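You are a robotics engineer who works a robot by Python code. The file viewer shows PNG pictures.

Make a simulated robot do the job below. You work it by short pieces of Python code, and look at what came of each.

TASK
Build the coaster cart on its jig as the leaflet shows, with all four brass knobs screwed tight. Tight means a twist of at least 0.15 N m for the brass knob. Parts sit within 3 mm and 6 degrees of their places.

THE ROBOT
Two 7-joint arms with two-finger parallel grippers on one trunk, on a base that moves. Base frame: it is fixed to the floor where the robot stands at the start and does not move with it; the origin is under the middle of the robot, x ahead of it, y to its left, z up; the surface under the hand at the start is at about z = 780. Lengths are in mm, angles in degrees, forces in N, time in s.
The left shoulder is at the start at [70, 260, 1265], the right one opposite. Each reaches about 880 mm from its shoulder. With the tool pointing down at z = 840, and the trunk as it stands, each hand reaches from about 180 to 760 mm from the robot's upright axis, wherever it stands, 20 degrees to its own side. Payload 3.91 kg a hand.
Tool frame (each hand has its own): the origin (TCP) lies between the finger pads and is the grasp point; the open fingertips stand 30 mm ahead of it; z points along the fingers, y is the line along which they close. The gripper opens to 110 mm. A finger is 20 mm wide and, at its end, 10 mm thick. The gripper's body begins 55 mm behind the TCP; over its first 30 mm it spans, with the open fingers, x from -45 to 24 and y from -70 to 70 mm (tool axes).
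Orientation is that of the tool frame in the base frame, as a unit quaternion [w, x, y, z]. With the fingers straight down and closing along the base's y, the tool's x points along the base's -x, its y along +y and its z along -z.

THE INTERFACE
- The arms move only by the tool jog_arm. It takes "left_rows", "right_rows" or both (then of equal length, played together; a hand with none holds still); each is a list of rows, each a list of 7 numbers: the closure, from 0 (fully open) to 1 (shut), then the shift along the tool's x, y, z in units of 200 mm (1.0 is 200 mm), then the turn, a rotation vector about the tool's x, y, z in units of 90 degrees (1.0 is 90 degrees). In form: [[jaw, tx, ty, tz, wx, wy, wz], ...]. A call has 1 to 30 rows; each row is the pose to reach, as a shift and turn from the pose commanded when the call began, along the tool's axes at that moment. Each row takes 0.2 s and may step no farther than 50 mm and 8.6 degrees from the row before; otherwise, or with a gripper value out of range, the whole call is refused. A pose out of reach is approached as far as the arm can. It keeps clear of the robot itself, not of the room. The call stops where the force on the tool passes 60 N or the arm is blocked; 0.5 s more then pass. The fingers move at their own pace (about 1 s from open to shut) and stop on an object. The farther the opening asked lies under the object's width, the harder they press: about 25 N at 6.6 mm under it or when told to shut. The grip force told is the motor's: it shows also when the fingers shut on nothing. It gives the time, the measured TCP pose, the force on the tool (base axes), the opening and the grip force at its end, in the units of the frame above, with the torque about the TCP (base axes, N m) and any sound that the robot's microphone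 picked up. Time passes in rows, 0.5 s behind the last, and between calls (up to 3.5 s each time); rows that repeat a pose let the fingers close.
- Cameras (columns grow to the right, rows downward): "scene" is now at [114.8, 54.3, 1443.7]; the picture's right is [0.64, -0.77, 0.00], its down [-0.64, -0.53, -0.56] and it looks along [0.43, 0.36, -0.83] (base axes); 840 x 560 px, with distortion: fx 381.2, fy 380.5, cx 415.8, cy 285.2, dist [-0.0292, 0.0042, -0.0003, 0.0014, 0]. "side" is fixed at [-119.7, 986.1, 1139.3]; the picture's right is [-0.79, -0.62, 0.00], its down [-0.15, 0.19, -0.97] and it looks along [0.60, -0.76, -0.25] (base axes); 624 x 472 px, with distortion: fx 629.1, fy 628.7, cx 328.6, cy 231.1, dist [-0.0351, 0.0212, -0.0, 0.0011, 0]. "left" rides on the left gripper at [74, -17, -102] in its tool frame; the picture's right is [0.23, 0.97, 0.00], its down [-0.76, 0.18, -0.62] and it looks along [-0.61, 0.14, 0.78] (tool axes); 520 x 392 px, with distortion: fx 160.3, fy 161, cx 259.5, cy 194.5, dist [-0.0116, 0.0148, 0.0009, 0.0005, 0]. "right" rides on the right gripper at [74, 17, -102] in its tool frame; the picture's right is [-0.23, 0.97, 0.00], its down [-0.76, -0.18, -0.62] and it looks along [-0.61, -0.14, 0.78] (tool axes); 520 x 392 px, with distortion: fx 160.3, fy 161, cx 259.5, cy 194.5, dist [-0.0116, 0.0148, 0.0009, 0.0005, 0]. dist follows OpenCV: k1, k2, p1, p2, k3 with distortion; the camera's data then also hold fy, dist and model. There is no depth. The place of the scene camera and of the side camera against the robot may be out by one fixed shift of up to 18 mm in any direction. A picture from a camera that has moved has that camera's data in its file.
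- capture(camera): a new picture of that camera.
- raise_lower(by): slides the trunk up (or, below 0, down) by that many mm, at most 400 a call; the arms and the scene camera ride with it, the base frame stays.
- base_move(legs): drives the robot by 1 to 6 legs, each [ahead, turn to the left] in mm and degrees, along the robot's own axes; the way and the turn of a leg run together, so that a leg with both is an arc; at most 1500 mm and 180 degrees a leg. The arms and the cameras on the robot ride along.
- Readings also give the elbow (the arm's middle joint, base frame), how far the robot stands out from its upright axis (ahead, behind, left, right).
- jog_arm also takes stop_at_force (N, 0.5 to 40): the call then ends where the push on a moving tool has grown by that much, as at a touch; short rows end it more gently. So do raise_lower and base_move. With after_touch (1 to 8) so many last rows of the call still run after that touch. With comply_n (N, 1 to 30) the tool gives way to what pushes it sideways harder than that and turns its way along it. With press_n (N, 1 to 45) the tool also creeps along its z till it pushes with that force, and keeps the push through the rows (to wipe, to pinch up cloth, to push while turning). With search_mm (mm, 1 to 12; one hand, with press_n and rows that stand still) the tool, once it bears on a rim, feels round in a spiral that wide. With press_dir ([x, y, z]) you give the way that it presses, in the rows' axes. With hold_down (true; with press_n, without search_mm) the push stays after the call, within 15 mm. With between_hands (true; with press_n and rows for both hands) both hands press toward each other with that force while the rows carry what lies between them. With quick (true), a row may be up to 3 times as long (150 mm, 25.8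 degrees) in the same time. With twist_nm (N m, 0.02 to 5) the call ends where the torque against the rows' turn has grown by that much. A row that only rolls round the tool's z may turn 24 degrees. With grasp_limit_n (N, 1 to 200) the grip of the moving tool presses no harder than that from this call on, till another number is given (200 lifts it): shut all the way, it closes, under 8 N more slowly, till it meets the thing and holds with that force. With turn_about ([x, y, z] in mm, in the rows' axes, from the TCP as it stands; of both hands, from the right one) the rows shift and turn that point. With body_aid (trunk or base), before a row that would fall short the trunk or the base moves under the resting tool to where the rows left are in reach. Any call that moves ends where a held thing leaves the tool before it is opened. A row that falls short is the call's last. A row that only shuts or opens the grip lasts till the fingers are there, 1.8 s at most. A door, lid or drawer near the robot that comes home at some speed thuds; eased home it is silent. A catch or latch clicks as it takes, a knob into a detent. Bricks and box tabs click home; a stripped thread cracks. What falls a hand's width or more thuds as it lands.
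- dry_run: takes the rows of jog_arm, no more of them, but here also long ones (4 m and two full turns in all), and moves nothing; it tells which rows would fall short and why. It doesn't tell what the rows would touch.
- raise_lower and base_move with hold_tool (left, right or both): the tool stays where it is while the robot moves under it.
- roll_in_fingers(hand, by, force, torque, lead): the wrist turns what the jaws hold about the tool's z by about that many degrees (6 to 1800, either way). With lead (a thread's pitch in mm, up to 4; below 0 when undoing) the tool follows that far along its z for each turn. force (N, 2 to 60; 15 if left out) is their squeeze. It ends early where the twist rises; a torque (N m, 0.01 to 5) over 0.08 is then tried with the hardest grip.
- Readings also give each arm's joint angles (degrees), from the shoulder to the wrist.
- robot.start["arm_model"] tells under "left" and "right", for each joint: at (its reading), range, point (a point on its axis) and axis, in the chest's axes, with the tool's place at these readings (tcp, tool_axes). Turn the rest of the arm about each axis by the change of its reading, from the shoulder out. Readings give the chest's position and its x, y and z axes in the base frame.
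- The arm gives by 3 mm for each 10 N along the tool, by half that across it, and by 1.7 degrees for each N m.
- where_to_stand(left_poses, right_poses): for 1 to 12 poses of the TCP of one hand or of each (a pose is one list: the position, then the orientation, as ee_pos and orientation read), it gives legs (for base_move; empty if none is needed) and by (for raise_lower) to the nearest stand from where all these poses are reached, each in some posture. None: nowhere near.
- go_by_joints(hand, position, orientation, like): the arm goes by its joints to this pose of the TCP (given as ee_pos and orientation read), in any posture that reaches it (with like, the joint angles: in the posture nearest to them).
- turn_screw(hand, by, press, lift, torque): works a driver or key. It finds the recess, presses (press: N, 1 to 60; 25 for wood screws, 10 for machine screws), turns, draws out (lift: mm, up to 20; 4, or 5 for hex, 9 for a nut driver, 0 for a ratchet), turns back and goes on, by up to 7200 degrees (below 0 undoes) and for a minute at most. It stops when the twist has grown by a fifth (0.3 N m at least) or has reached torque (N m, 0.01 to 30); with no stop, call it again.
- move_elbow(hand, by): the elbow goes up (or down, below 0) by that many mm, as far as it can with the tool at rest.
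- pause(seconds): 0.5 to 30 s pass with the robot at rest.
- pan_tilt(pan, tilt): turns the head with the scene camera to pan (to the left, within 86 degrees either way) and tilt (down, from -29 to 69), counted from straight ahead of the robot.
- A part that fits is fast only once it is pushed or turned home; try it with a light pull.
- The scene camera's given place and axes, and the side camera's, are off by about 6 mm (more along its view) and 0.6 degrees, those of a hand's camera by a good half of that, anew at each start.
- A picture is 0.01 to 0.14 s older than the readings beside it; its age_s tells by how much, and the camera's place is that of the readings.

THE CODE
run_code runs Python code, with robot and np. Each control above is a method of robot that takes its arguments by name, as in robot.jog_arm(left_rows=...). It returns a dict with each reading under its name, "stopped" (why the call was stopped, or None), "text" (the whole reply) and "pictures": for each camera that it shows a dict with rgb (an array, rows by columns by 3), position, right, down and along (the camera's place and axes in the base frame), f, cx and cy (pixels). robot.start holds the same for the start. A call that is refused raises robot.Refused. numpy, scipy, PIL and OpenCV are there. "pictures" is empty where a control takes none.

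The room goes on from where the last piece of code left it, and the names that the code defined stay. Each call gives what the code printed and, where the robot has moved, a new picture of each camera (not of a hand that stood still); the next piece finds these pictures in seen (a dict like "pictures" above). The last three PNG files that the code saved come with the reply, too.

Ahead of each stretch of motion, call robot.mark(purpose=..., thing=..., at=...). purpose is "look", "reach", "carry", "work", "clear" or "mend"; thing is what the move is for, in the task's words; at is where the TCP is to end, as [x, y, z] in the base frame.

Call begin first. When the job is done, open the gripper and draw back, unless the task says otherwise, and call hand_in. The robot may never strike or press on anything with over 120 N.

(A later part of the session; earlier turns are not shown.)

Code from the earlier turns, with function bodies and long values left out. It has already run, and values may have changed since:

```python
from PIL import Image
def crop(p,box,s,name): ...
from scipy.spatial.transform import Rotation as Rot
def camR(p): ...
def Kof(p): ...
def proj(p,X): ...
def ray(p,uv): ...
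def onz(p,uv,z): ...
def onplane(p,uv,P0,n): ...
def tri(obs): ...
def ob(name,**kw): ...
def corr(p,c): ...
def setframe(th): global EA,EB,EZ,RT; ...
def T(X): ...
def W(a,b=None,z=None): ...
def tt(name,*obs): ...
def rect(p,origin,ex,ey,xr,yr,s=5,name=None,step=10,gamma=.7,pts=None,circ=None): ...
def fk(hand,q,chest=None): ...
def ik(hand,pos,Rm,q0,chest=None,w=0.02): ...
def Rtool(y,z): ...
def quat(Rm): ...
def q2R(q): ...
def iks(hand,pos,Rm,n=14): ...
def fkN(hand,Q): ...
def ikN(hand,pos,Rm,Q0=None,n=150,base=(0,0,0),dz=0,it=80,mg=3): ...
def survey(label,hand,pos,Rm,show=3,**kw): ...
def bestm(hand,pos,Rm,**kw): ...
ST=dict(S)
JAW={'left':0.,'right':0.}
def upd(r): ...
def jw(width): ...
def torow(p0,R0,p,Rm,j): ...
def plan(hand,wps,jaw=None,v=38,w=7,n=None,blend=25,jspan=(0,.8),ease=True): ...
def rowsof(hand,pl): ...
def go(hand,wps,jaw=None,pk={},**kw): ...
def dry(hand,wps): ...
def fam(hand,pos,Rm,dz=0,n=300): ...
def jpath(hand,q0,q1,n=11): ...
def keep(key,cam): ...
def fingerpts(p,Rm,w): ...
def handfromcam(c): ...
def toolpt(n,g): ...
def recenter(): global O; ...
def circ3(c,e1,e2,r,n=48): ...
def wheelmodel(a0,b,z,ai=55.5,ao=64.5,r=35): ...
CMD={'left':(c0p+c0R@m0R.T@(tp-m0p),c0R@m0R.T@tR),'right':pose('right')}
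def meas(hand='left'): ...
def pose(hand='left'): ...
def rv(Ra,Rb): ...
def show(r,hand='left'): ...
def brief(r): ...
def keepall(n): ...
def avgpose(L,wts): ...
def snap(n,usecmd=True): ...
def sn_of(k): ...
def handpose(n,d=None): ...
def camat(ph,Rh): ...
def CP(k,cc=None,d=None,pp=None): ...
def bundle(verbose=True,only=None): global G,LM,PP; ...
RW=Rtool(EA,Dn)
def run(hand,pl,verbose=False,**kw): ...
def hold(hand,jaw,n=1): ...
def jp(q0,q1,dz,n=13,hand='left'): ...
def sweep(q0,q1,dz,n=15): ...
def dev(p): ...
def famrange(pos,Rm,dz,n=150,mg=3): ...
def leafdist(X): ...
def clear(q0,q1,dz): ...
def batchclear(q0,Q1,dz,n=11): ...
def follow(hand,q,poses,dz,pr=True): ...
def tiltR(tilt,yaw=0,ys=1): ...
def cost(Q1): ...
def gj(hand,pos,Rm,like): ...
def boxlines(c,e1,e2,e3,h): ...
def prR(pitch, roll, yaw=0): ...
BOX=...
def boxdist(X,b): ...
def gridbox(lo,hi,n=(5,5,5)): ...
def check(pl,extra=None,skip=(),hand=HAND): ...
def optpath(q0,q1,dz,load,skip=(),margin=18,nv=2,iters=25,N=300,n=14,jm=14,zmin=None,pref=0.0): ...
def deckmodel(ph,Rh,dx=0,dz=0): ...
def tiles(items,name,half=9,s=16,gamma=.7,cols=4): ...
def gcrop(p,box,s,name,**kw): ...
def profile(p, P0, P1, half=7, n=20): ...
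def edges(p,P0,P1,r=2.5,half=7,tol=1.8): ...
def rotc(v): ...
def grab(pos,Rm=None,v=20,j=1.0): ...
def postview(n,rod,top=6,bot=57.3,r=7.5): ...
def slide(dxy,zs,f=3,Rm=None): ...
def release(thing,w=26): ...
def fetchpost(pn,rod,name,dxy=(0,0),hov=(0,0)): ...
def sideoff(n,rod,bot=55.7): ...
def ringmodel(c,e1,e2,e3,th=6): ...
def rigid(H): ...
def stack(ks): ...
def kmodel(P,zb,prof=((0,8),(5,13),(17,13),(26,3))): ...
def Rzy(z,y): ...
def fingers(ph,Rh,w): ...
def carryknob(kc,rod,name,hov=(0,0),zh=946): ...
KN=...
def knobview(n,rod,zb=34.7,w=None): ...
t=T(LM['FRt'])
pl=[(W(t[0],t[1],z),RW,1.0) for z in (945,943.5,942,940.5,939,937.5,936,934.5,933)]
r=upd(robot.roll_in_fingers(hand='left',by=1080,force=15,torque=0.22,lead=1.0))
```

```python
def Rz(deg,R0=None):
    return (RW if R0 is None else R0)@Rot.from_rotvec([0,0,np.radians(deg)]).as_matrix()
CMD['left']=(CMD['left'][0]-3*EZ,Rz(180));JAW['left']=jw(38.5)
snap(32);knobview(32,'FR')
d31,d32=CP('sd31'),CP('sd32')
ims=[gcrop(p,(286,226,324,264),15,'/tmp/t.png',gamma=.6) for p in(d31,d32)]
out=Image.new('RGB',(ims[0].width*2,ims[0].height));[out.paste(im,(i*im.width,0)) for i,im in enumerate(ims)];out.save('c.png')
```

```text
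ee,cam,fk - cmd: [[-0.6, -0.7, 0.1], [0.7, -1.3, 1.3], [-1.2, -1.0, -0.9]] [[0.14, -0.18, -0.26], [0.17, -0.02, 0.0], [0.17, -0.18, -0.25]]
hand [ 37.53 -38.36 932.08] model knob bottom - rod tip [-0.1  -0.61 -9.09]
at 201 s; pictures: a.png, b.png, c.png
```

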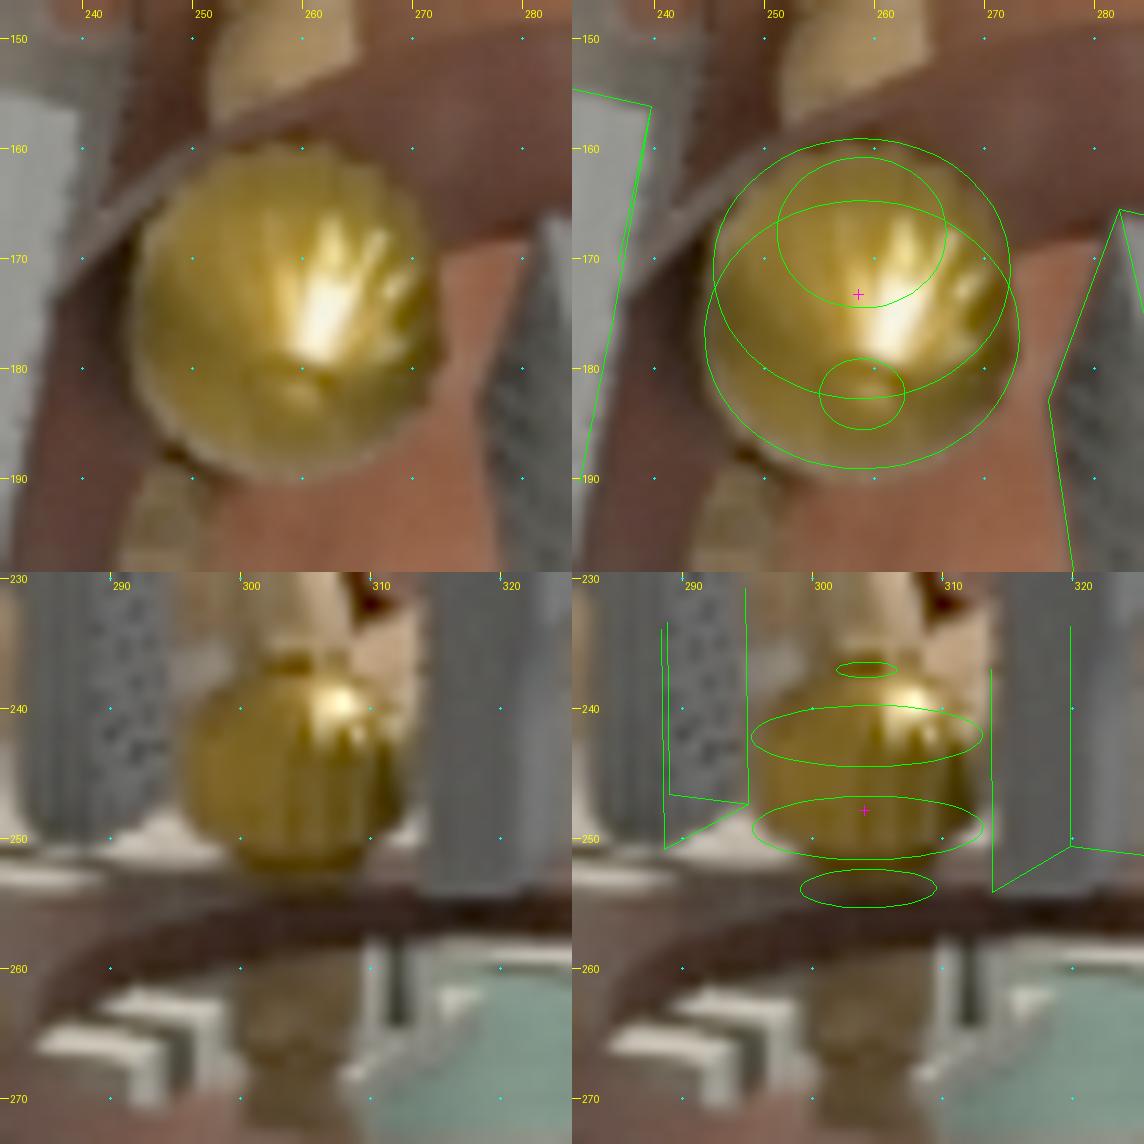

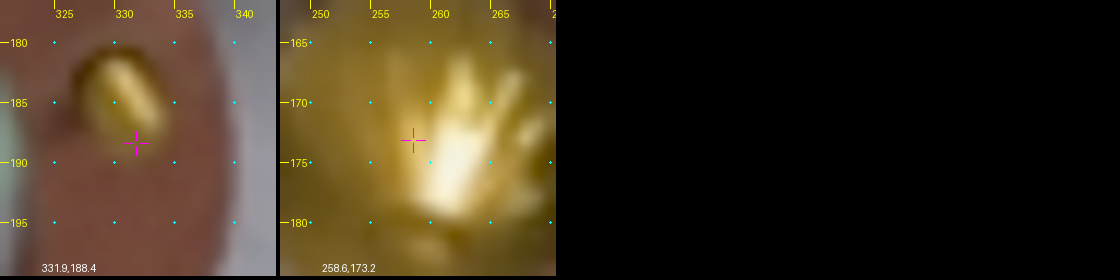

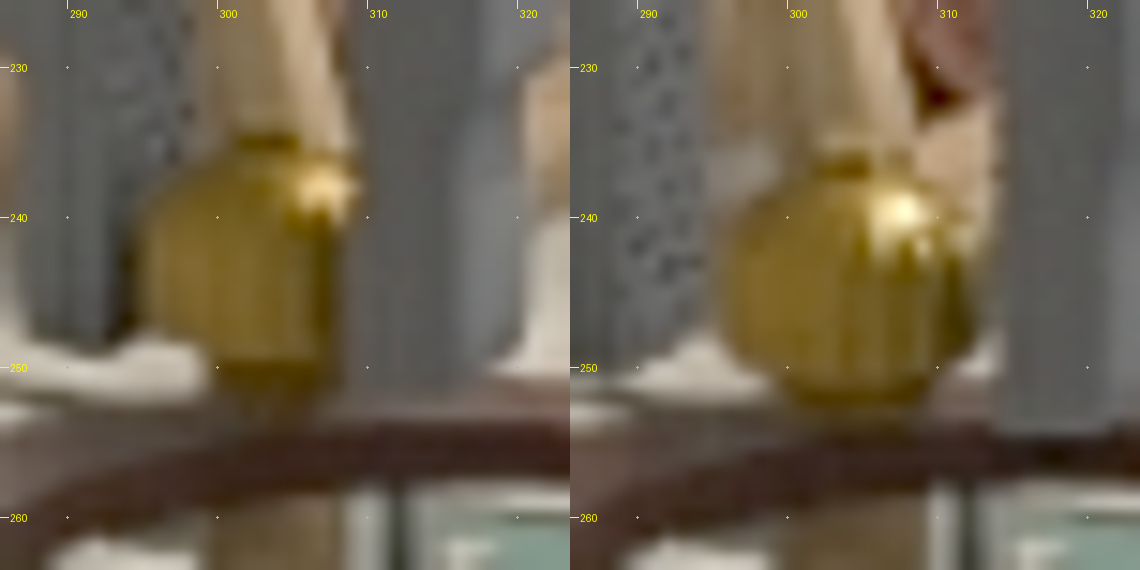

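```python
r=upd(robot.roll_in_fingers(hand='left',by=720,force=15,torque=0.22,lead=0.8))
show(r);print(brief(r))
```

```text
stop the twist at the wrist rose to the torque asked for | T [ 37.93 -38.12 929.7 ] w 38.7 gf 0.2 F [ 0.19 -0.05 -0.4 ] M [0.03 0.   0.01] q [55.0, 47.8, -73.1, 101.9, -84.6, -24.5, 16.0] chest z 1372.8 t 241.2
   cmd [ 37.68 -37.69 931.9 ] meas-cmd [ 0.25 -0.42 -2.2 ] [ -0.23  -0.18 132.81]
    left_mean force [0.02, -0.15, -0.15]
    right_mean force [0.12, 0.03, -0.1]
left_mean force: [0.02, -0.15, -0.15]
fingers rolled: 403.0
strokes: 5
stopped: the twist at the wrist rose to the torque asked for
at 241 s; pictures: scene, left, side
```

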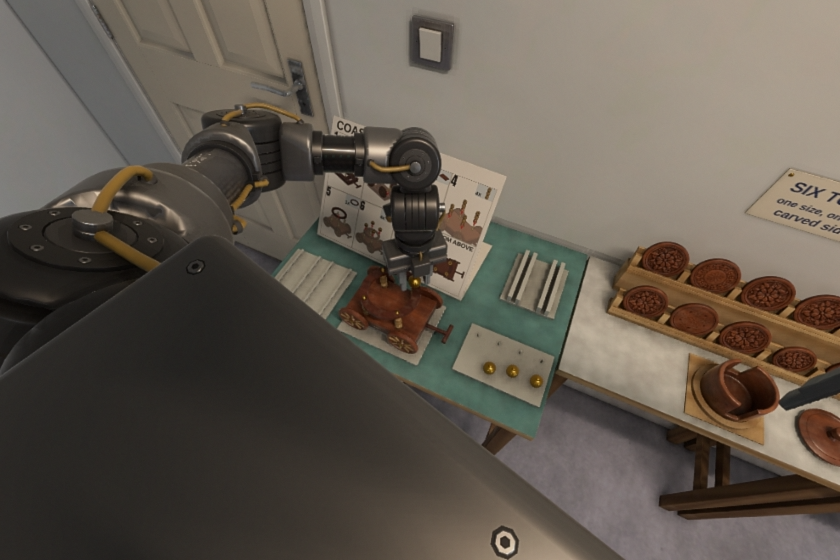

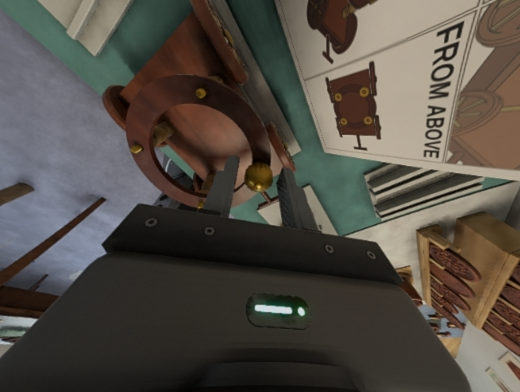

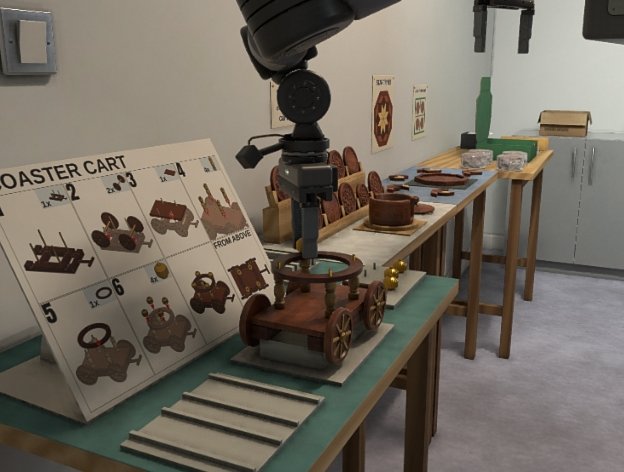

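```python
pm,Rm_=meas();ang=np.degrees(np.arctan2((RW.T@Rm_)[1,0],(RW.T@Rm_)[0,0]));print(ang)
CMD['left']=(W(37.68,-37.69,931.0),Rz(ang));JAW['left']=jw(38.7)
snap(33,usecmd=False);knobview(33,'FR')
```

```text
47.187086745850316
ee,cam,fk - cmd: [[0.2, -0.4, -1.3], [0.6, 0.0, -2.3], [-1.0, -1.5, -2.2]] [[0.06, -0.22, -0.0], [-0.03, -0.21, 0.17], [0.08, -0.19, -0.02]]
hand [ 37.73 -38.23 929.09] model knob bottom - rod tip [  0.17  -0.52 -12.07]
at 241 s; pictures: a.png, b.png
```

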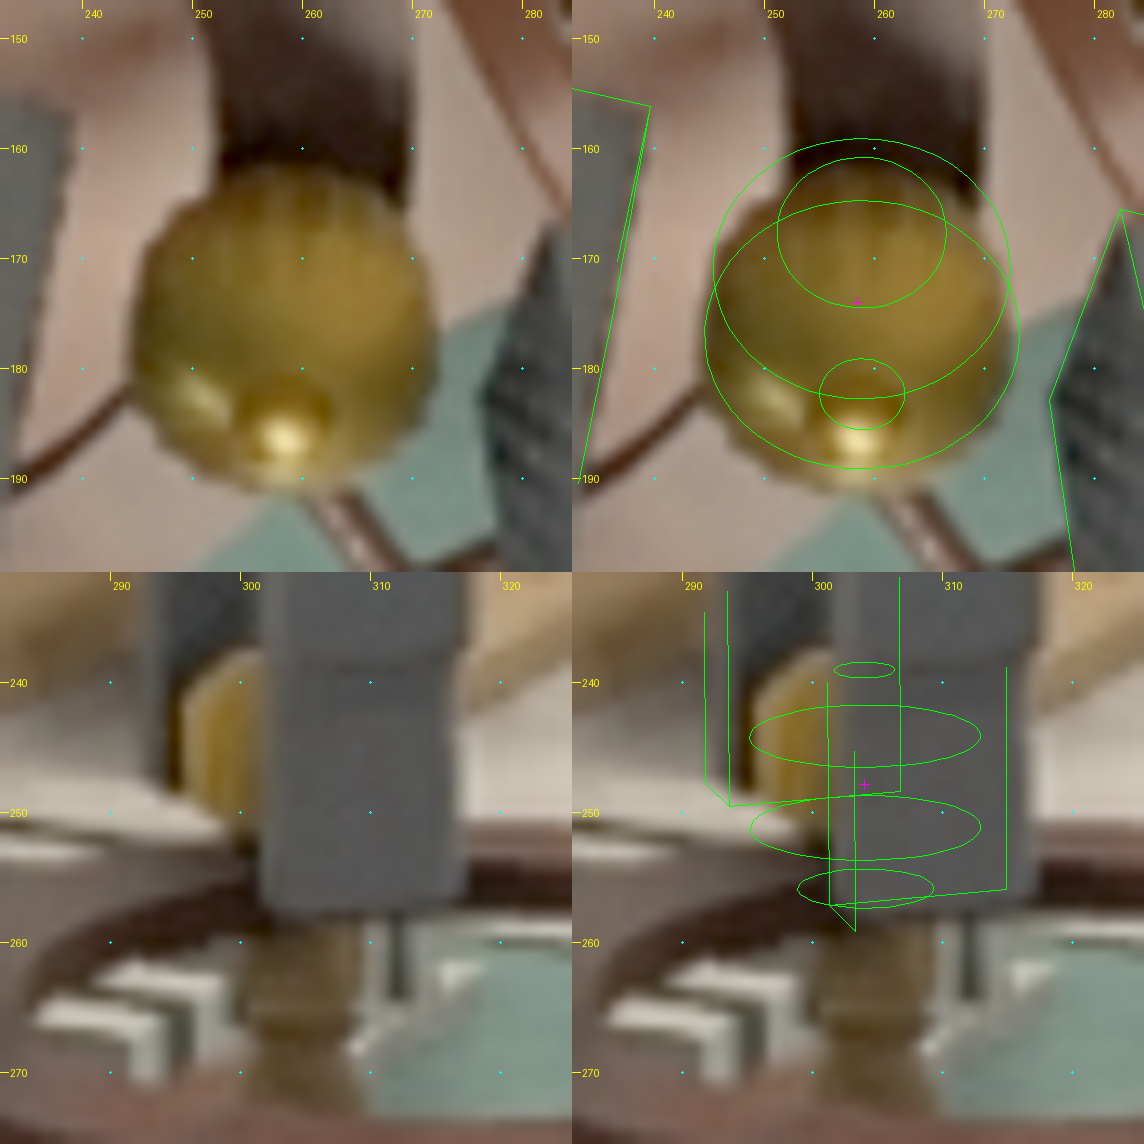

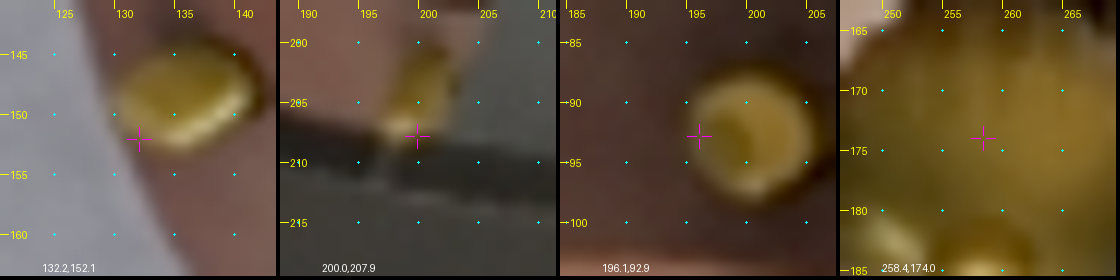

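```python
CMD['left']=(W(37.8,-38.2,929.4),Rz(47.19))
def toknob(kn,name,zg=822.3,off=(0,0)):
    c=T(CMD['left'][0]);k=T(LM[kn]);R0=CMD['left'][1];k=k+np.r_[off,0]
    a0=np.degrees(np.arctan2((RW.T@R0)[1,0],(RW.T@R0)[0,0]));a0=a0+360 if a0<-100 else a0
    robot.mark(purpose='clear',thing='tightened brass knob',at=list(W(c[0],c[1],968)))
    w_=[(W(c[0],c[1],968),R0),(W((2*c[0]+k[0])/3,min(c[1]-50,-100),972),Rz(a0*.6)),(W((c[0]+4*k[0])/5,(4*k[1]-100)/5,930),Rz(a0*.15)),(W(k[0],k[1],872),RW),(W(k[0],k[1],zg),RW)]
    pl=plan('left',w_,jaw=jw(38),v=36,w=7.5,blend=14)
    robot.mark(purpose='reach',thing=name,at=list(w_[-1][0]))
    return pl
BOX['kFR']=([24,-51,899],[51,-24,927])
pl=toknob('k2','second brass knob');print(len(pl));check(pl,skip=('knobs',))
d=robot.dry_run(left_rows=rowsof('left',pl))['text'];print(d)
```

```text
13
[ 38. -38. 944.] ['hand rods 7']
[ 36. -42. 966.] ['hand kFR 11']
[ 29. -63. 970.] ['hand kFR 15']
[ 22. -86. 971.] ['hand kFR 26']
[  14. -111.  968.] ['hand ring 42']
[   6. -140.  957.] ['hand cart 61']
[  -2. -170.  946.] ['hand cart 50']
[  -9. -200.  935.] ['hand cart 53']
[ -16. -221.  913.] ['hand cart 61']
[ -23. -235.  884.] ['hand table 68']
[ -25. -241.  853.] ['hand table 37']
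[ -25. -241.  832.] ['hand table 16']
[ -25. -241.  822.] ['hand table 6']
every row is in reach
at 241 s; pictures: scene, side
```

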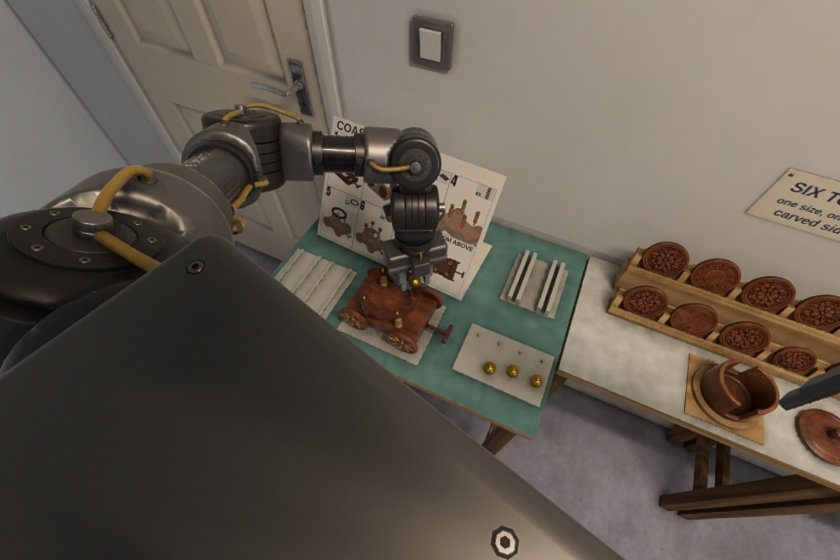

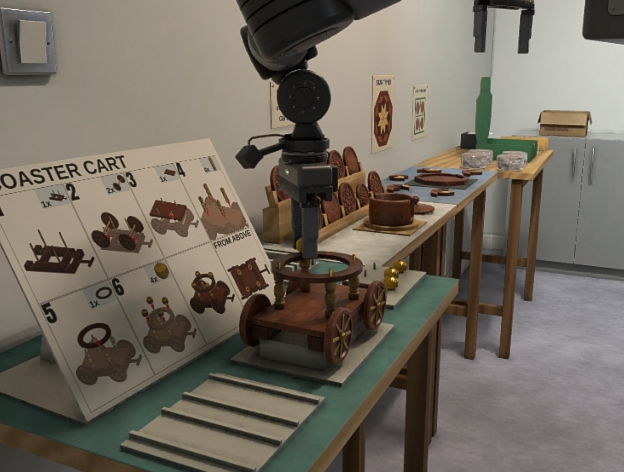

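```python
r=run('left',pl)
```

```text
stop None | T [ -23.95 -240.51  824.3 ] w 38.7 gf 0.1 F [ 0.63 -0.36 -0.5 ] M [-0.01 -0.02 -0.01] q [63.9, 15.4, -110.0, 86.0, -60.9, -23.5, 82.8] chest z 1374.0 t 244.2
   cmd [ -25.27 -240.87  822.3 ] meas-cmd [1.31 0.36 2.  ] [-0.2  -0.3   0.06]
at 244 s; pictures: scene, left, side
```

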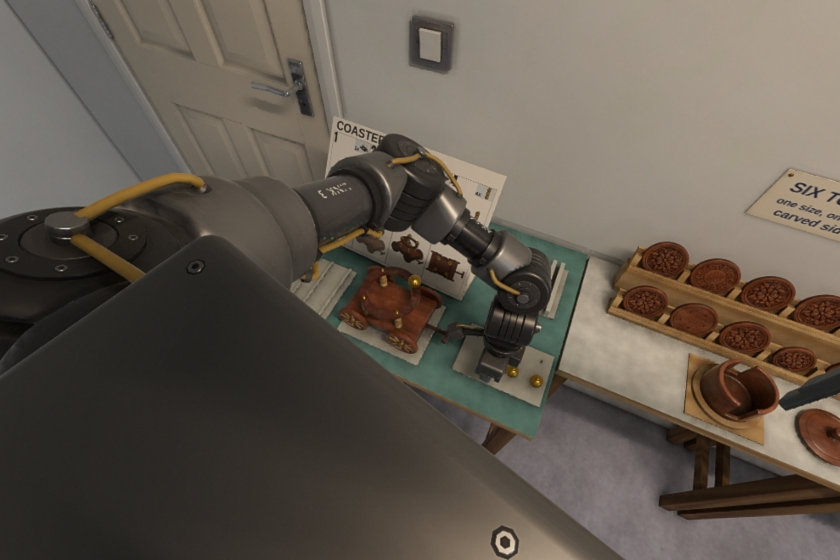

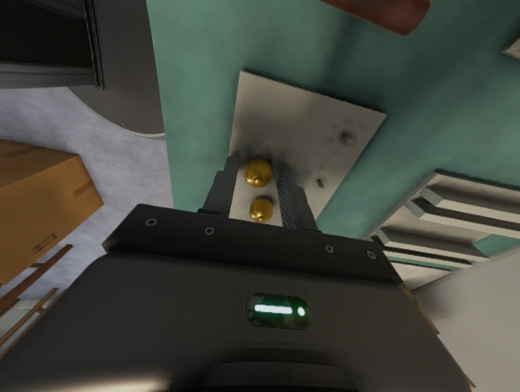

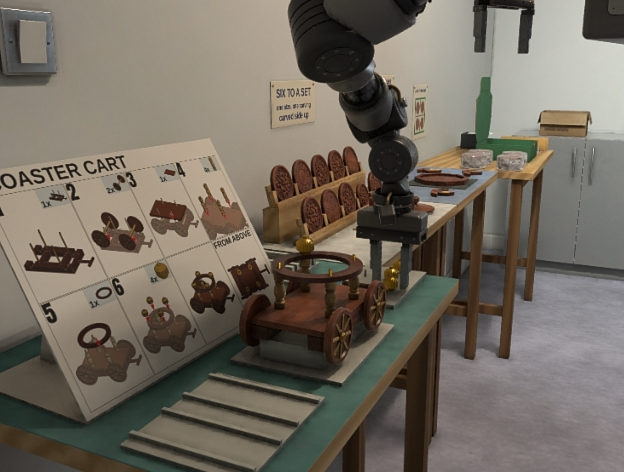

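```python
def pickview(n,kn):
    n=str(n);ph,Rh=handpose(n);print('hand',T(ph),'knob',T(LM[kn]));w=ST['left_gripper_width']+1.5
    prof=((.5,7.5),(7.5,12.7),(18,12.7),(25.5,3.3));L=kmodel(LM[kn],786.6,prof)+fingers(ph,Rh,w);ims=[]
    for k,hw,hh,s in(('l',26,26,11),('sd',22,22,13)):
        p=CP(k+n);u,v=np.round(proj(p,LM[kn])[0]).astype(int)
        ims.append(gcrop(p,(u-hw,v-hh,u+hw,v+hh),s,'/tmp/t.png',gamma=.6))
        ims.append(gcrop(p,(u-hw,v-hh,u+hw,v+hh),s,'/tmp/t.png',lines=L,gamma=.6))
    w_,h_=ims[0].size;out=Image.new('RGB',(2*w_,2*h_))
    for i,im in enumerate(ims): out.paste(im,((i%2)*w_,(i//2)*h_))
    out.save('a.png')
snap(34,usecmd=False);pickview(34,'k2');d34=CP('sd34')
ims=[gcrop(p,(286,226,324,264),15,'/tmp/t.png',gamma=.6) for p in(d32,d34)]
out=Image.new('RGB',(ims[0].width*2,ims[0].height));[out.paste(im,(i*im.width,0)) for i,im in enumerate(ims)];out.save('c.png')
```

```text
ee,cam,fk - cmd: [[1.3, 0.4, 2.0], [1.8, 1.9, 3.7], [0.6, -0.4, 1.6]] [[-0.2, -0.3, 0.06], [-0.14, -0.3, 0.17], [-0.04, -0.32, 0.0]]
hand [ -23.95 -240.11  824.82] knob [ -25.27 -240.87  799.14]
at 244 s; pictures: a.png, c.png
```

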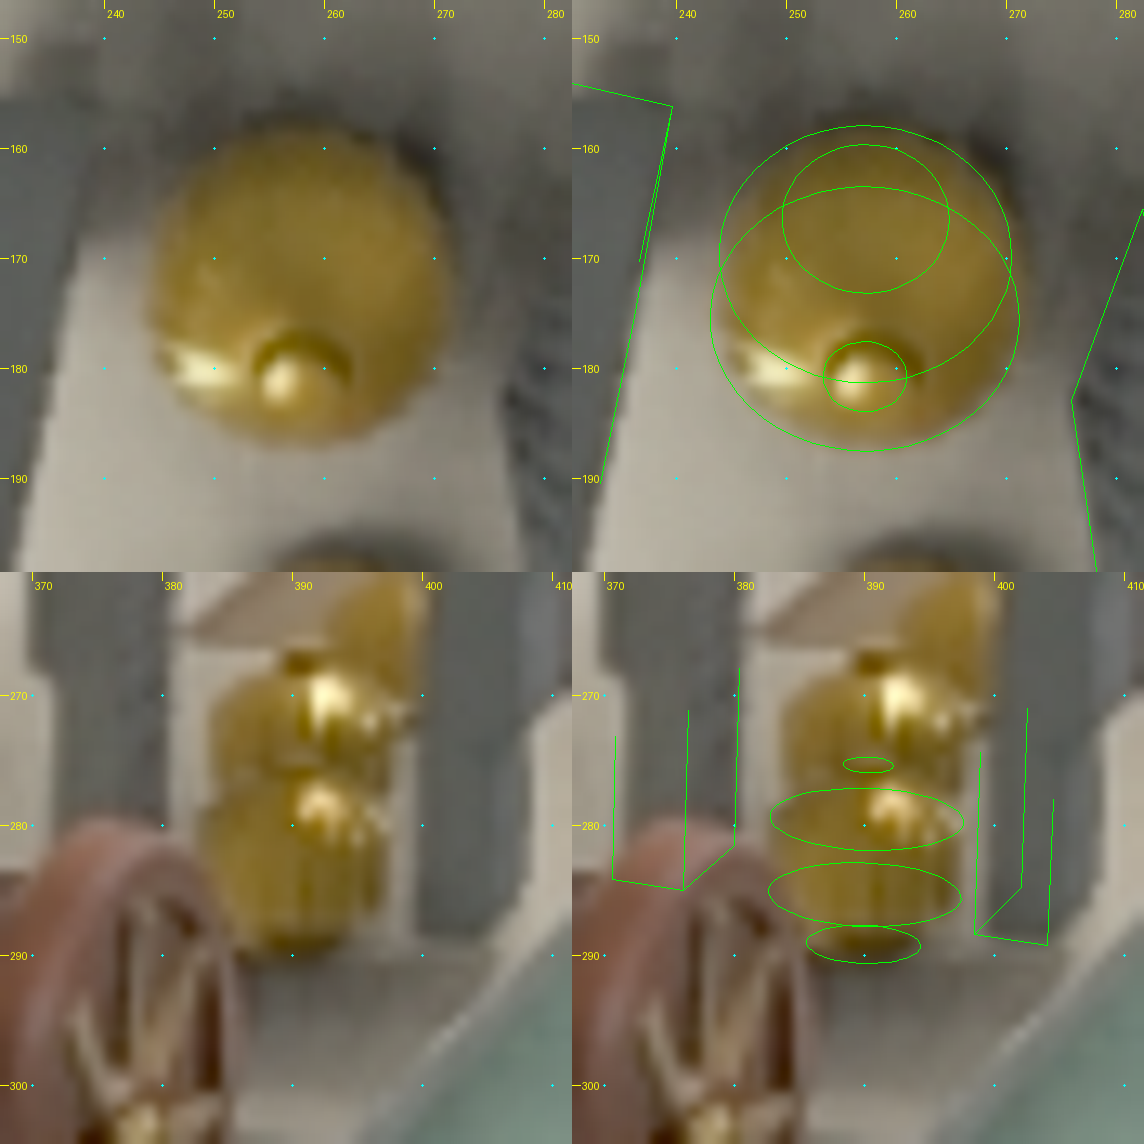

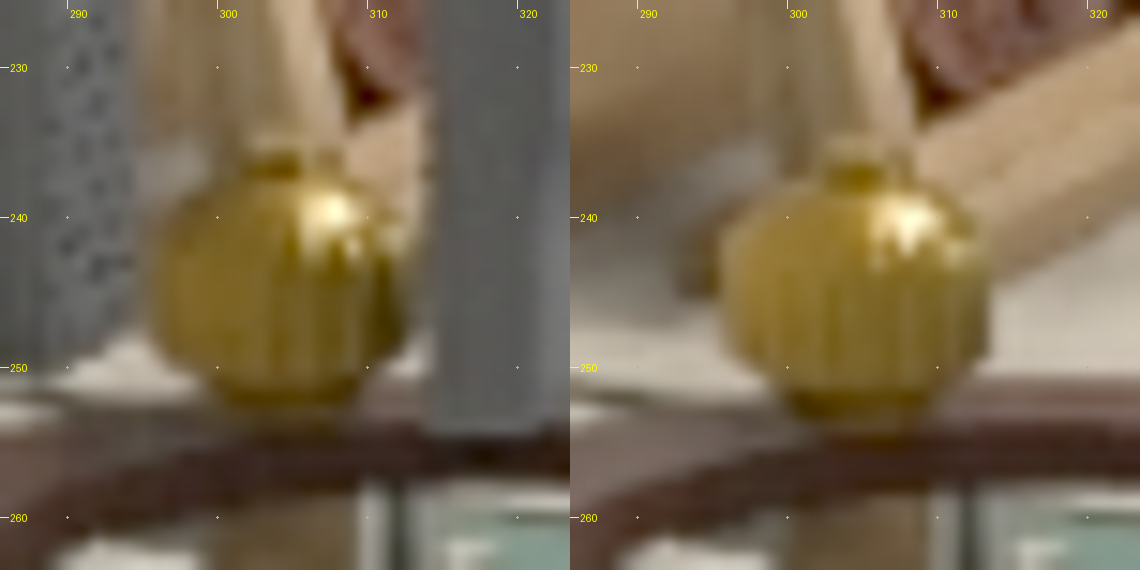

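```python
CMD['left']=(W(-24.6,-240.6,824.5),rotc([-.13,-.3,.06])@RW)
k2=T(LM['k2'])
robot.mark(purpose='reach',thing='second brass knob',at=list(W(k2[0],k2[1],822.5)))
r=run('left',[(W(k2[0],k2[1],822.5),RW,jw(38)),(W(k2[0],k2[1],822.5),RW,1.0)])
def carryknob(kc,rod,name,hov=(0,0),zh=946,zc=958,mid=None):
    t=T(LM[rod+'t']);a,b=t[0]+hov[0],t[1]+hov[1]
    robot.mark(purpose='carry',thing=name,at=list(W(a,b,936)))
    w_=[(W(kc[0],kc[1],865),RW),(W((kc[0]+2*a)/3 if mid is None else mid,-125,zc),RW),(W(a,b,zc+2),RW),(W(a,b,zh),RW)]
    return plan('left',w_,v=36,blend=14)
if not r['stopped'] and 22<ST['left_gripper_width']<28:
    pl=carryknob(k2,'NL','second brass knob',zc=962)
    check(pl,KN,skip=('knobs',))
    d=robot.dry_run(left_rows=rowsof('left',pl))['text'];print(d)
    if 'every row' in d: r=run('left',pl)
```

```text
stop None | T [ -25.21 -241.03  821.7 ] w 24.1 gf 24.6 F [ 0.17  0.27 -0.4 ] M [-0.04 -0.02 -0.02] q [63.7, 15.0, -110.1, 85.2, -61.1, -23.2, 82.7] chest z 1373.9 t 245.1
   cmd [ -25.27 -240.87  822.5 ] meas-cmd [ 0.06 -0.16 -0.8 ] [ 0.32 -0.04  0.06]
[ -25. -241.  837.] ['hand table 21', 'load table 17']
[ -26. -238.  864.] ['hand table 48', 'load table 44']
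[ -27. -215.  887.] ['hand cart 55', 'load cart 52']
[ -29. -189.  908.] ['hand cart 32', 'load cart 29']
[ -31. -164.  930.] ['hand cart 34', 'load cart 33']
[ -33. -138.  951.] ['hand cart 55', 'load cart 51']
[ -34. -109.  962.] ['hand ring 45', 'load ring 43']
[-35. -76. 963.] ['hand ring 26', 'load ring 26']
[-36. -42. 963.] ['hand rods 26', 'load ring 22']
[-37.  -9. 963.] ['hand rods 26', 'load rods 22']
[-37.  24. 964.] ['hand rods 27', 'load rods 23']
[-38.  38. 956.] ['hand rods 19', 'load rods 15']
[-38.  38. 946.] ['hand rods 9', 'load rods 5']
every row is in reach
stop None | T [-40.18  37.72 945.4 ] w 24.1 gf 25.0 F [-0.87  0.21 -0.4 ] M [-0.02  0.04 -0.01] q [77.4, 62.5, -112.8, 121.3, -63.1, -22.3, 68.6] chest z 1372.9 t 248.2
   cmd [-37.74  37.81 946.  ] meas-cmd [-2.45 -0.08 -0.6 ] [ 0.32 -0.04  0.06]
at 248 s; pictures: scene, left, side
```

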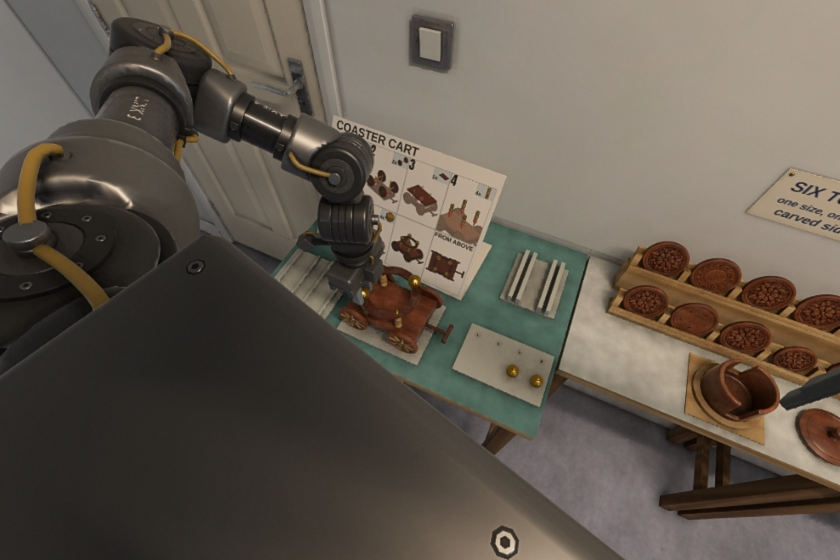

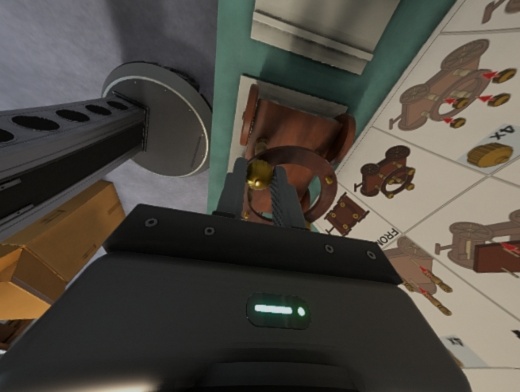

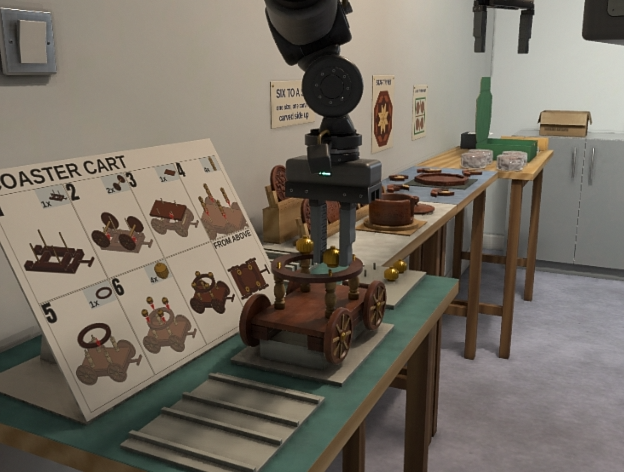

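```python
snap(35,usecmd=False);knobview(35,'NL')
l35=CP('l35')
gcrop(l35,(225,70,360,230),7,'c.png',gamma=.6,lines=[circ3(W(0,0,898.6),EA,EB,62),circ3(W(0,0,898.6),EA,EB,45)],pts=[LM[k] for k in('JNL','JFL','FLt')])
```

```text
ee,cam,fk - cmd: [[-2.4, -0.1, -0.6], [-1.4, 0.5, 1.2], [-3.1, -0.3, 0.1]] [[0.32, -0.04, 0.06], [0.24, -0.11, 0.16], [0.35, -0.16, 0.13]]
hand [-39.99  37.9  946.25] model knob bottom - rod tip [-2.19  0.27  5.16]
at 248 s; pictures: a.png, b.png, c.png
```

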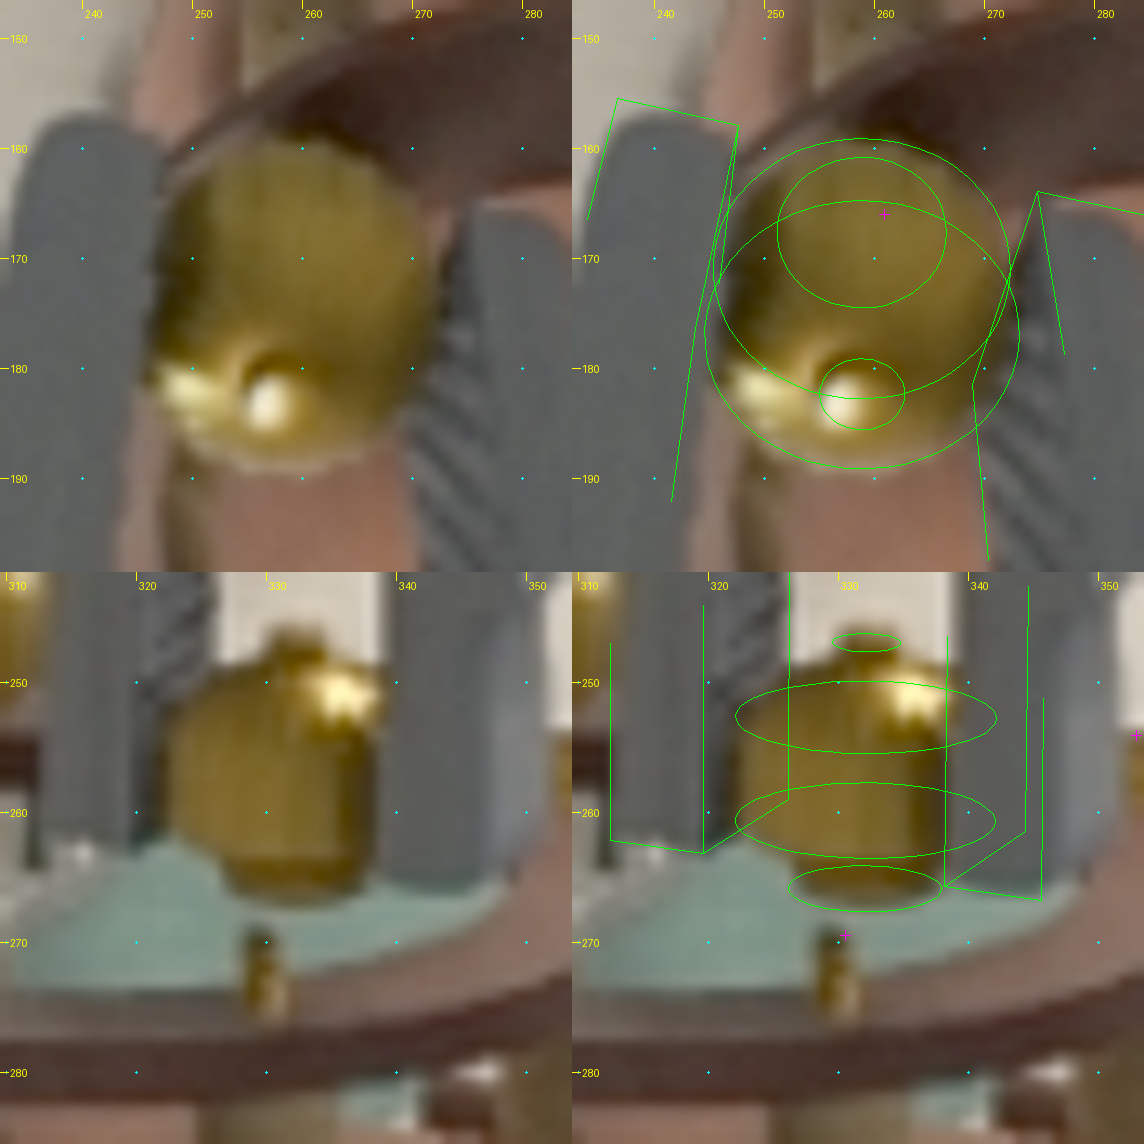

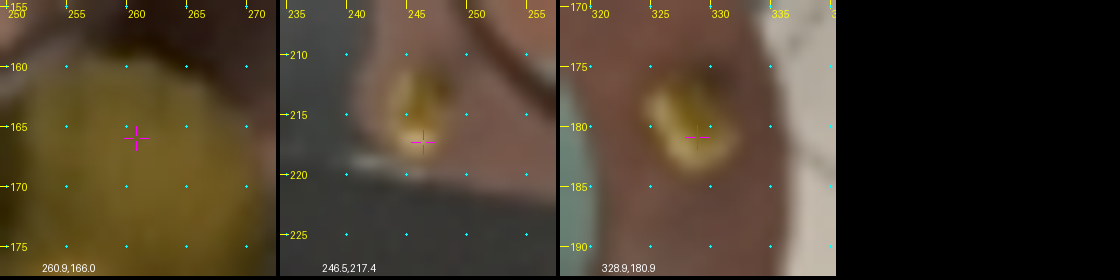

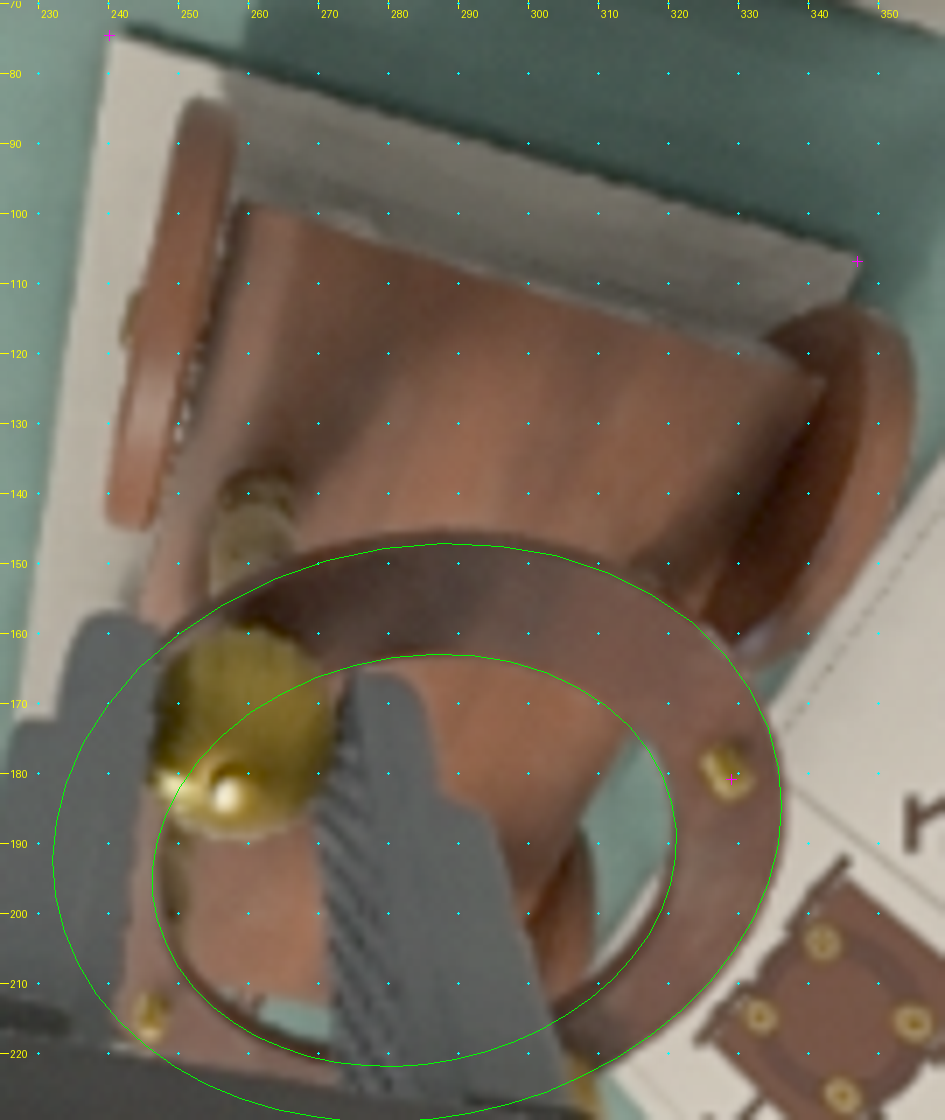

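```python
CMD['left']=(W(-40.1,37.9,946),rotc([.25,-.1,.1])@RW)
a,b=-37.1,38.3
robot.mark(purpose='carry',thing='second brass knob',at=list(W(a,b,935.5)))
pl=[(W(a,b,z),RW,1.0) for z in (945.5,944,942,940,938,936.5,935,933.5,932.5)]
r=run('left',pl,stop_at_force=4)
```

```text
(cmd put on the line)
stop stopped in row 5 (left hand): the force on the tool changed by as much as was asked; the commanded pose now lies on the row's line, as far along as the tool got | T [-35.13  36.49 940.5 ] w 24.1 gf 24.9 F [-0.12 -0.07  1.5 ] M [-0.01  0.02  0.01] q [76.8, 62.0, -112.5, 119.6, -62.4, -21.3, 67.3] chest z 1372.9 t 249.8
   cmd [-37.1   38.3  940.89] meas-cmd [ 1.97 -1.81 -0.39] [-0.03  0.41  0.06]
left joints allow a turn about the tool's z of: [240.0, -100.0]
stopped in row 5 (left hand): the force on the tool changed by as much as was asked; the commanded pose now lies on the row's line, as far along as the tool got
at 250 s; pictures: scene, left, side
```

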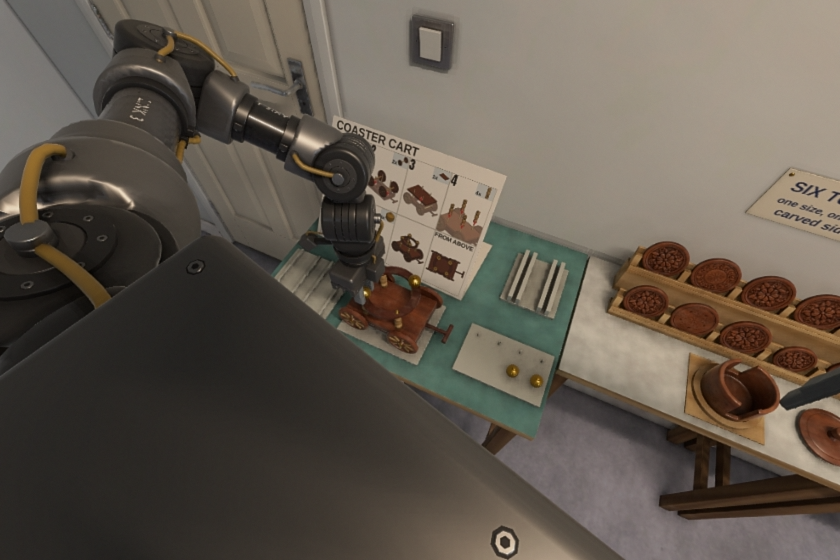

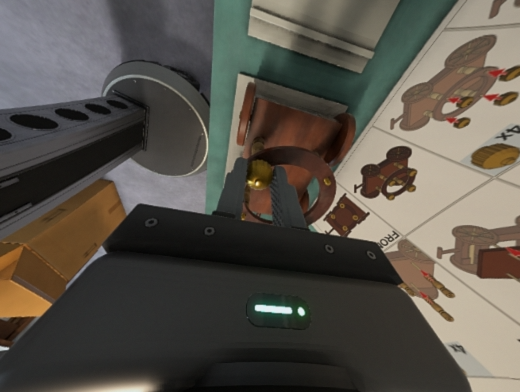

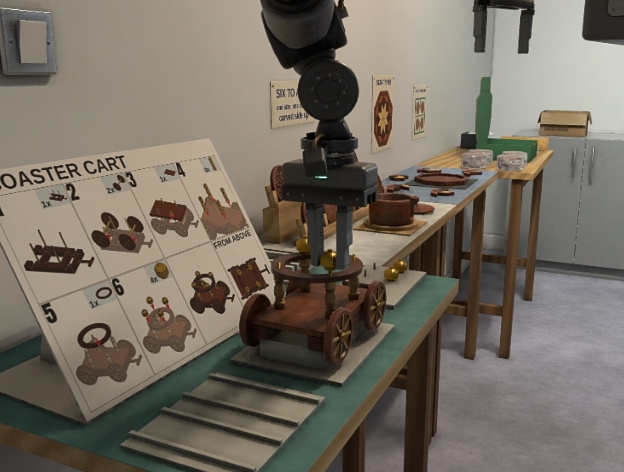

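```python
LM0={k:v.copy() for k,v in LM.items()}
th=np.radians(0.9)
for k in('NL','NR','FL','FR'):
    t=T(LM0[k+'t']);LM[k+'t']=W(t[0]+th*t[1],t[1]-th*t[0],t[2])
snap(36,usecmd=False);knobview(36,'NL')
```

```text
ee,cam,fk - cmd: [[2.0, -1.8, -0.4], [3.1, -1.0, 0.7], [0.1, -2.3, 0.4]] [[-0.03, 0.41, 0.06], [0.01, 0.36, 0.26], [0.02, 0.39, 0.03]]
hand [-35.18  36.68 941.1 ] model knob bottom - rod tip [ 1.72 -1.72  0.02]
at 250 s; pictures: a.png, b.png
```

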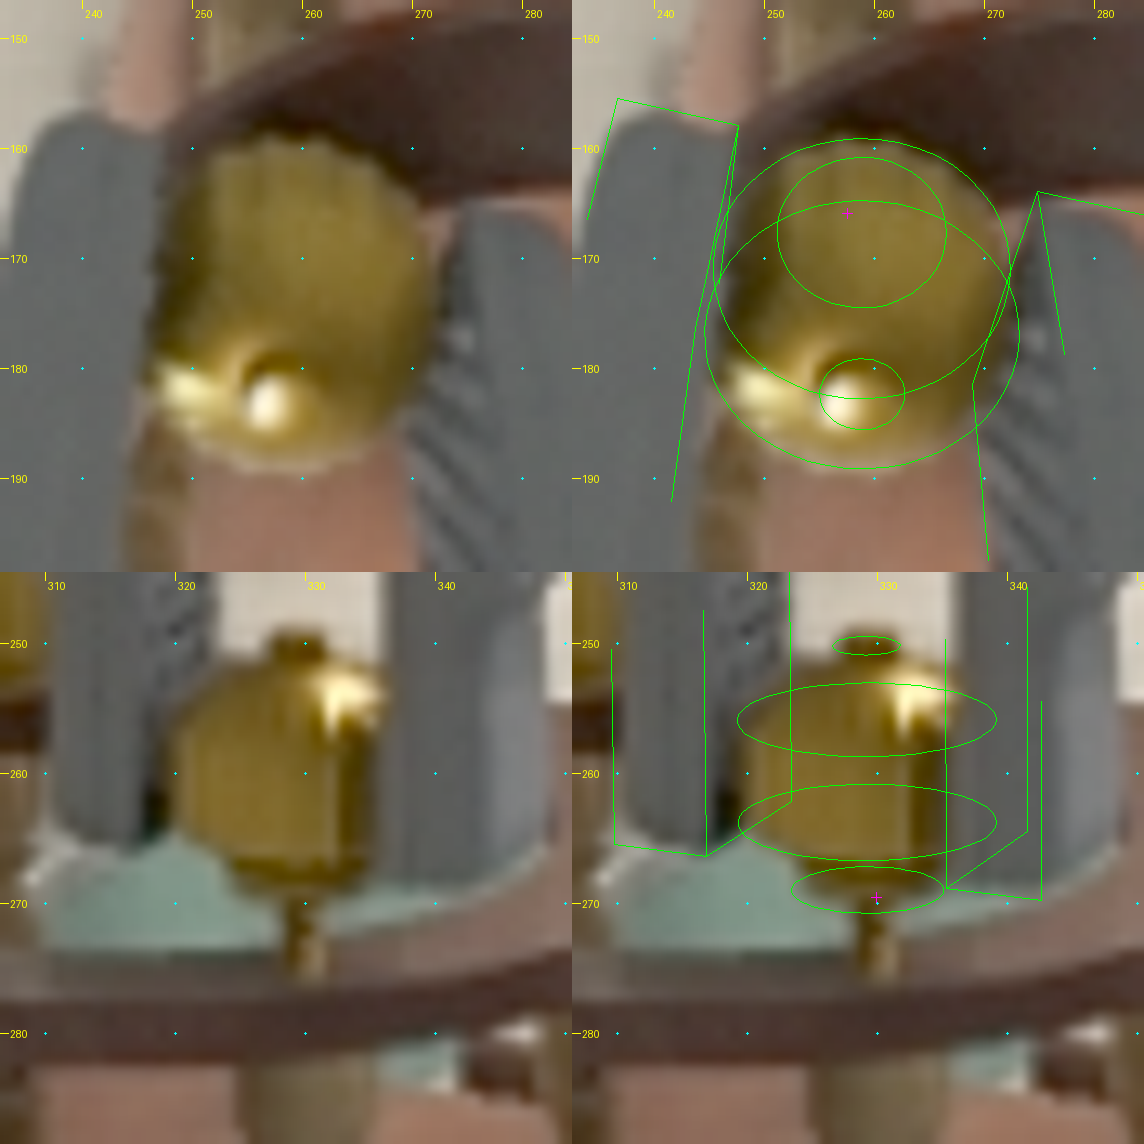

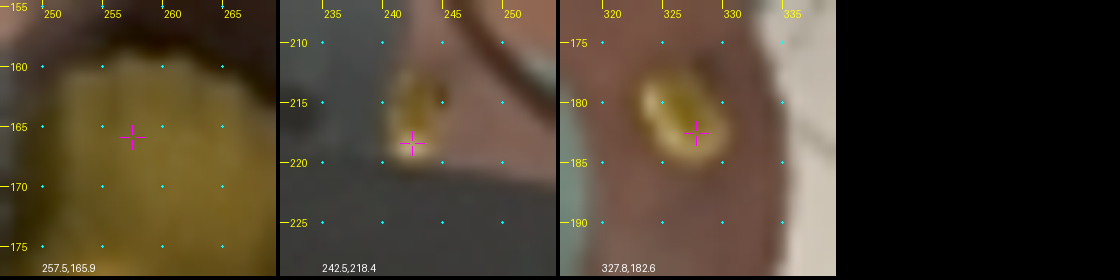

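```python
CMD['left']=(W(-35.5,36.7,941.1),RW)
a,b=-37.05,38.3
pl=[(W(a,b,z),RW,1.0) for z in (941.8,941.3,940,938.5,937,935.5,934,932.5)]
r=run('left',pl,stop_at_force=4)
```

```text
(cmd put on the line)
stop stopped in row 8 (left hand): the force on the tool changed by as much as was asked; the commanded pose now lies on the row's line, as far along as the tool got | T [-36.26  38.62 936.2 ] w 24.1 gf 24.9 F [ 1.12 -0.07  0.4 ] M [0.02 0.03 0.01] q [75.9, 62.3, -112.5, 119.1, -61.5, -22.0, 66.3] chest z 1372.9 t 251.9
   cmd [-37.05  38.3  936.21] meas-cmd [ 0.79  0.32 -0.01] [0.04 0.32 0.22]
left joints allow a turn about the tool's z of: [240.0, -100.0]
stopped in row 8 (left hand): the force on the tool changed by as much as was asked; the commanded pose now lies on the row's line, as far along as the tool got
at 252 s; pictures: scene, left, side
```

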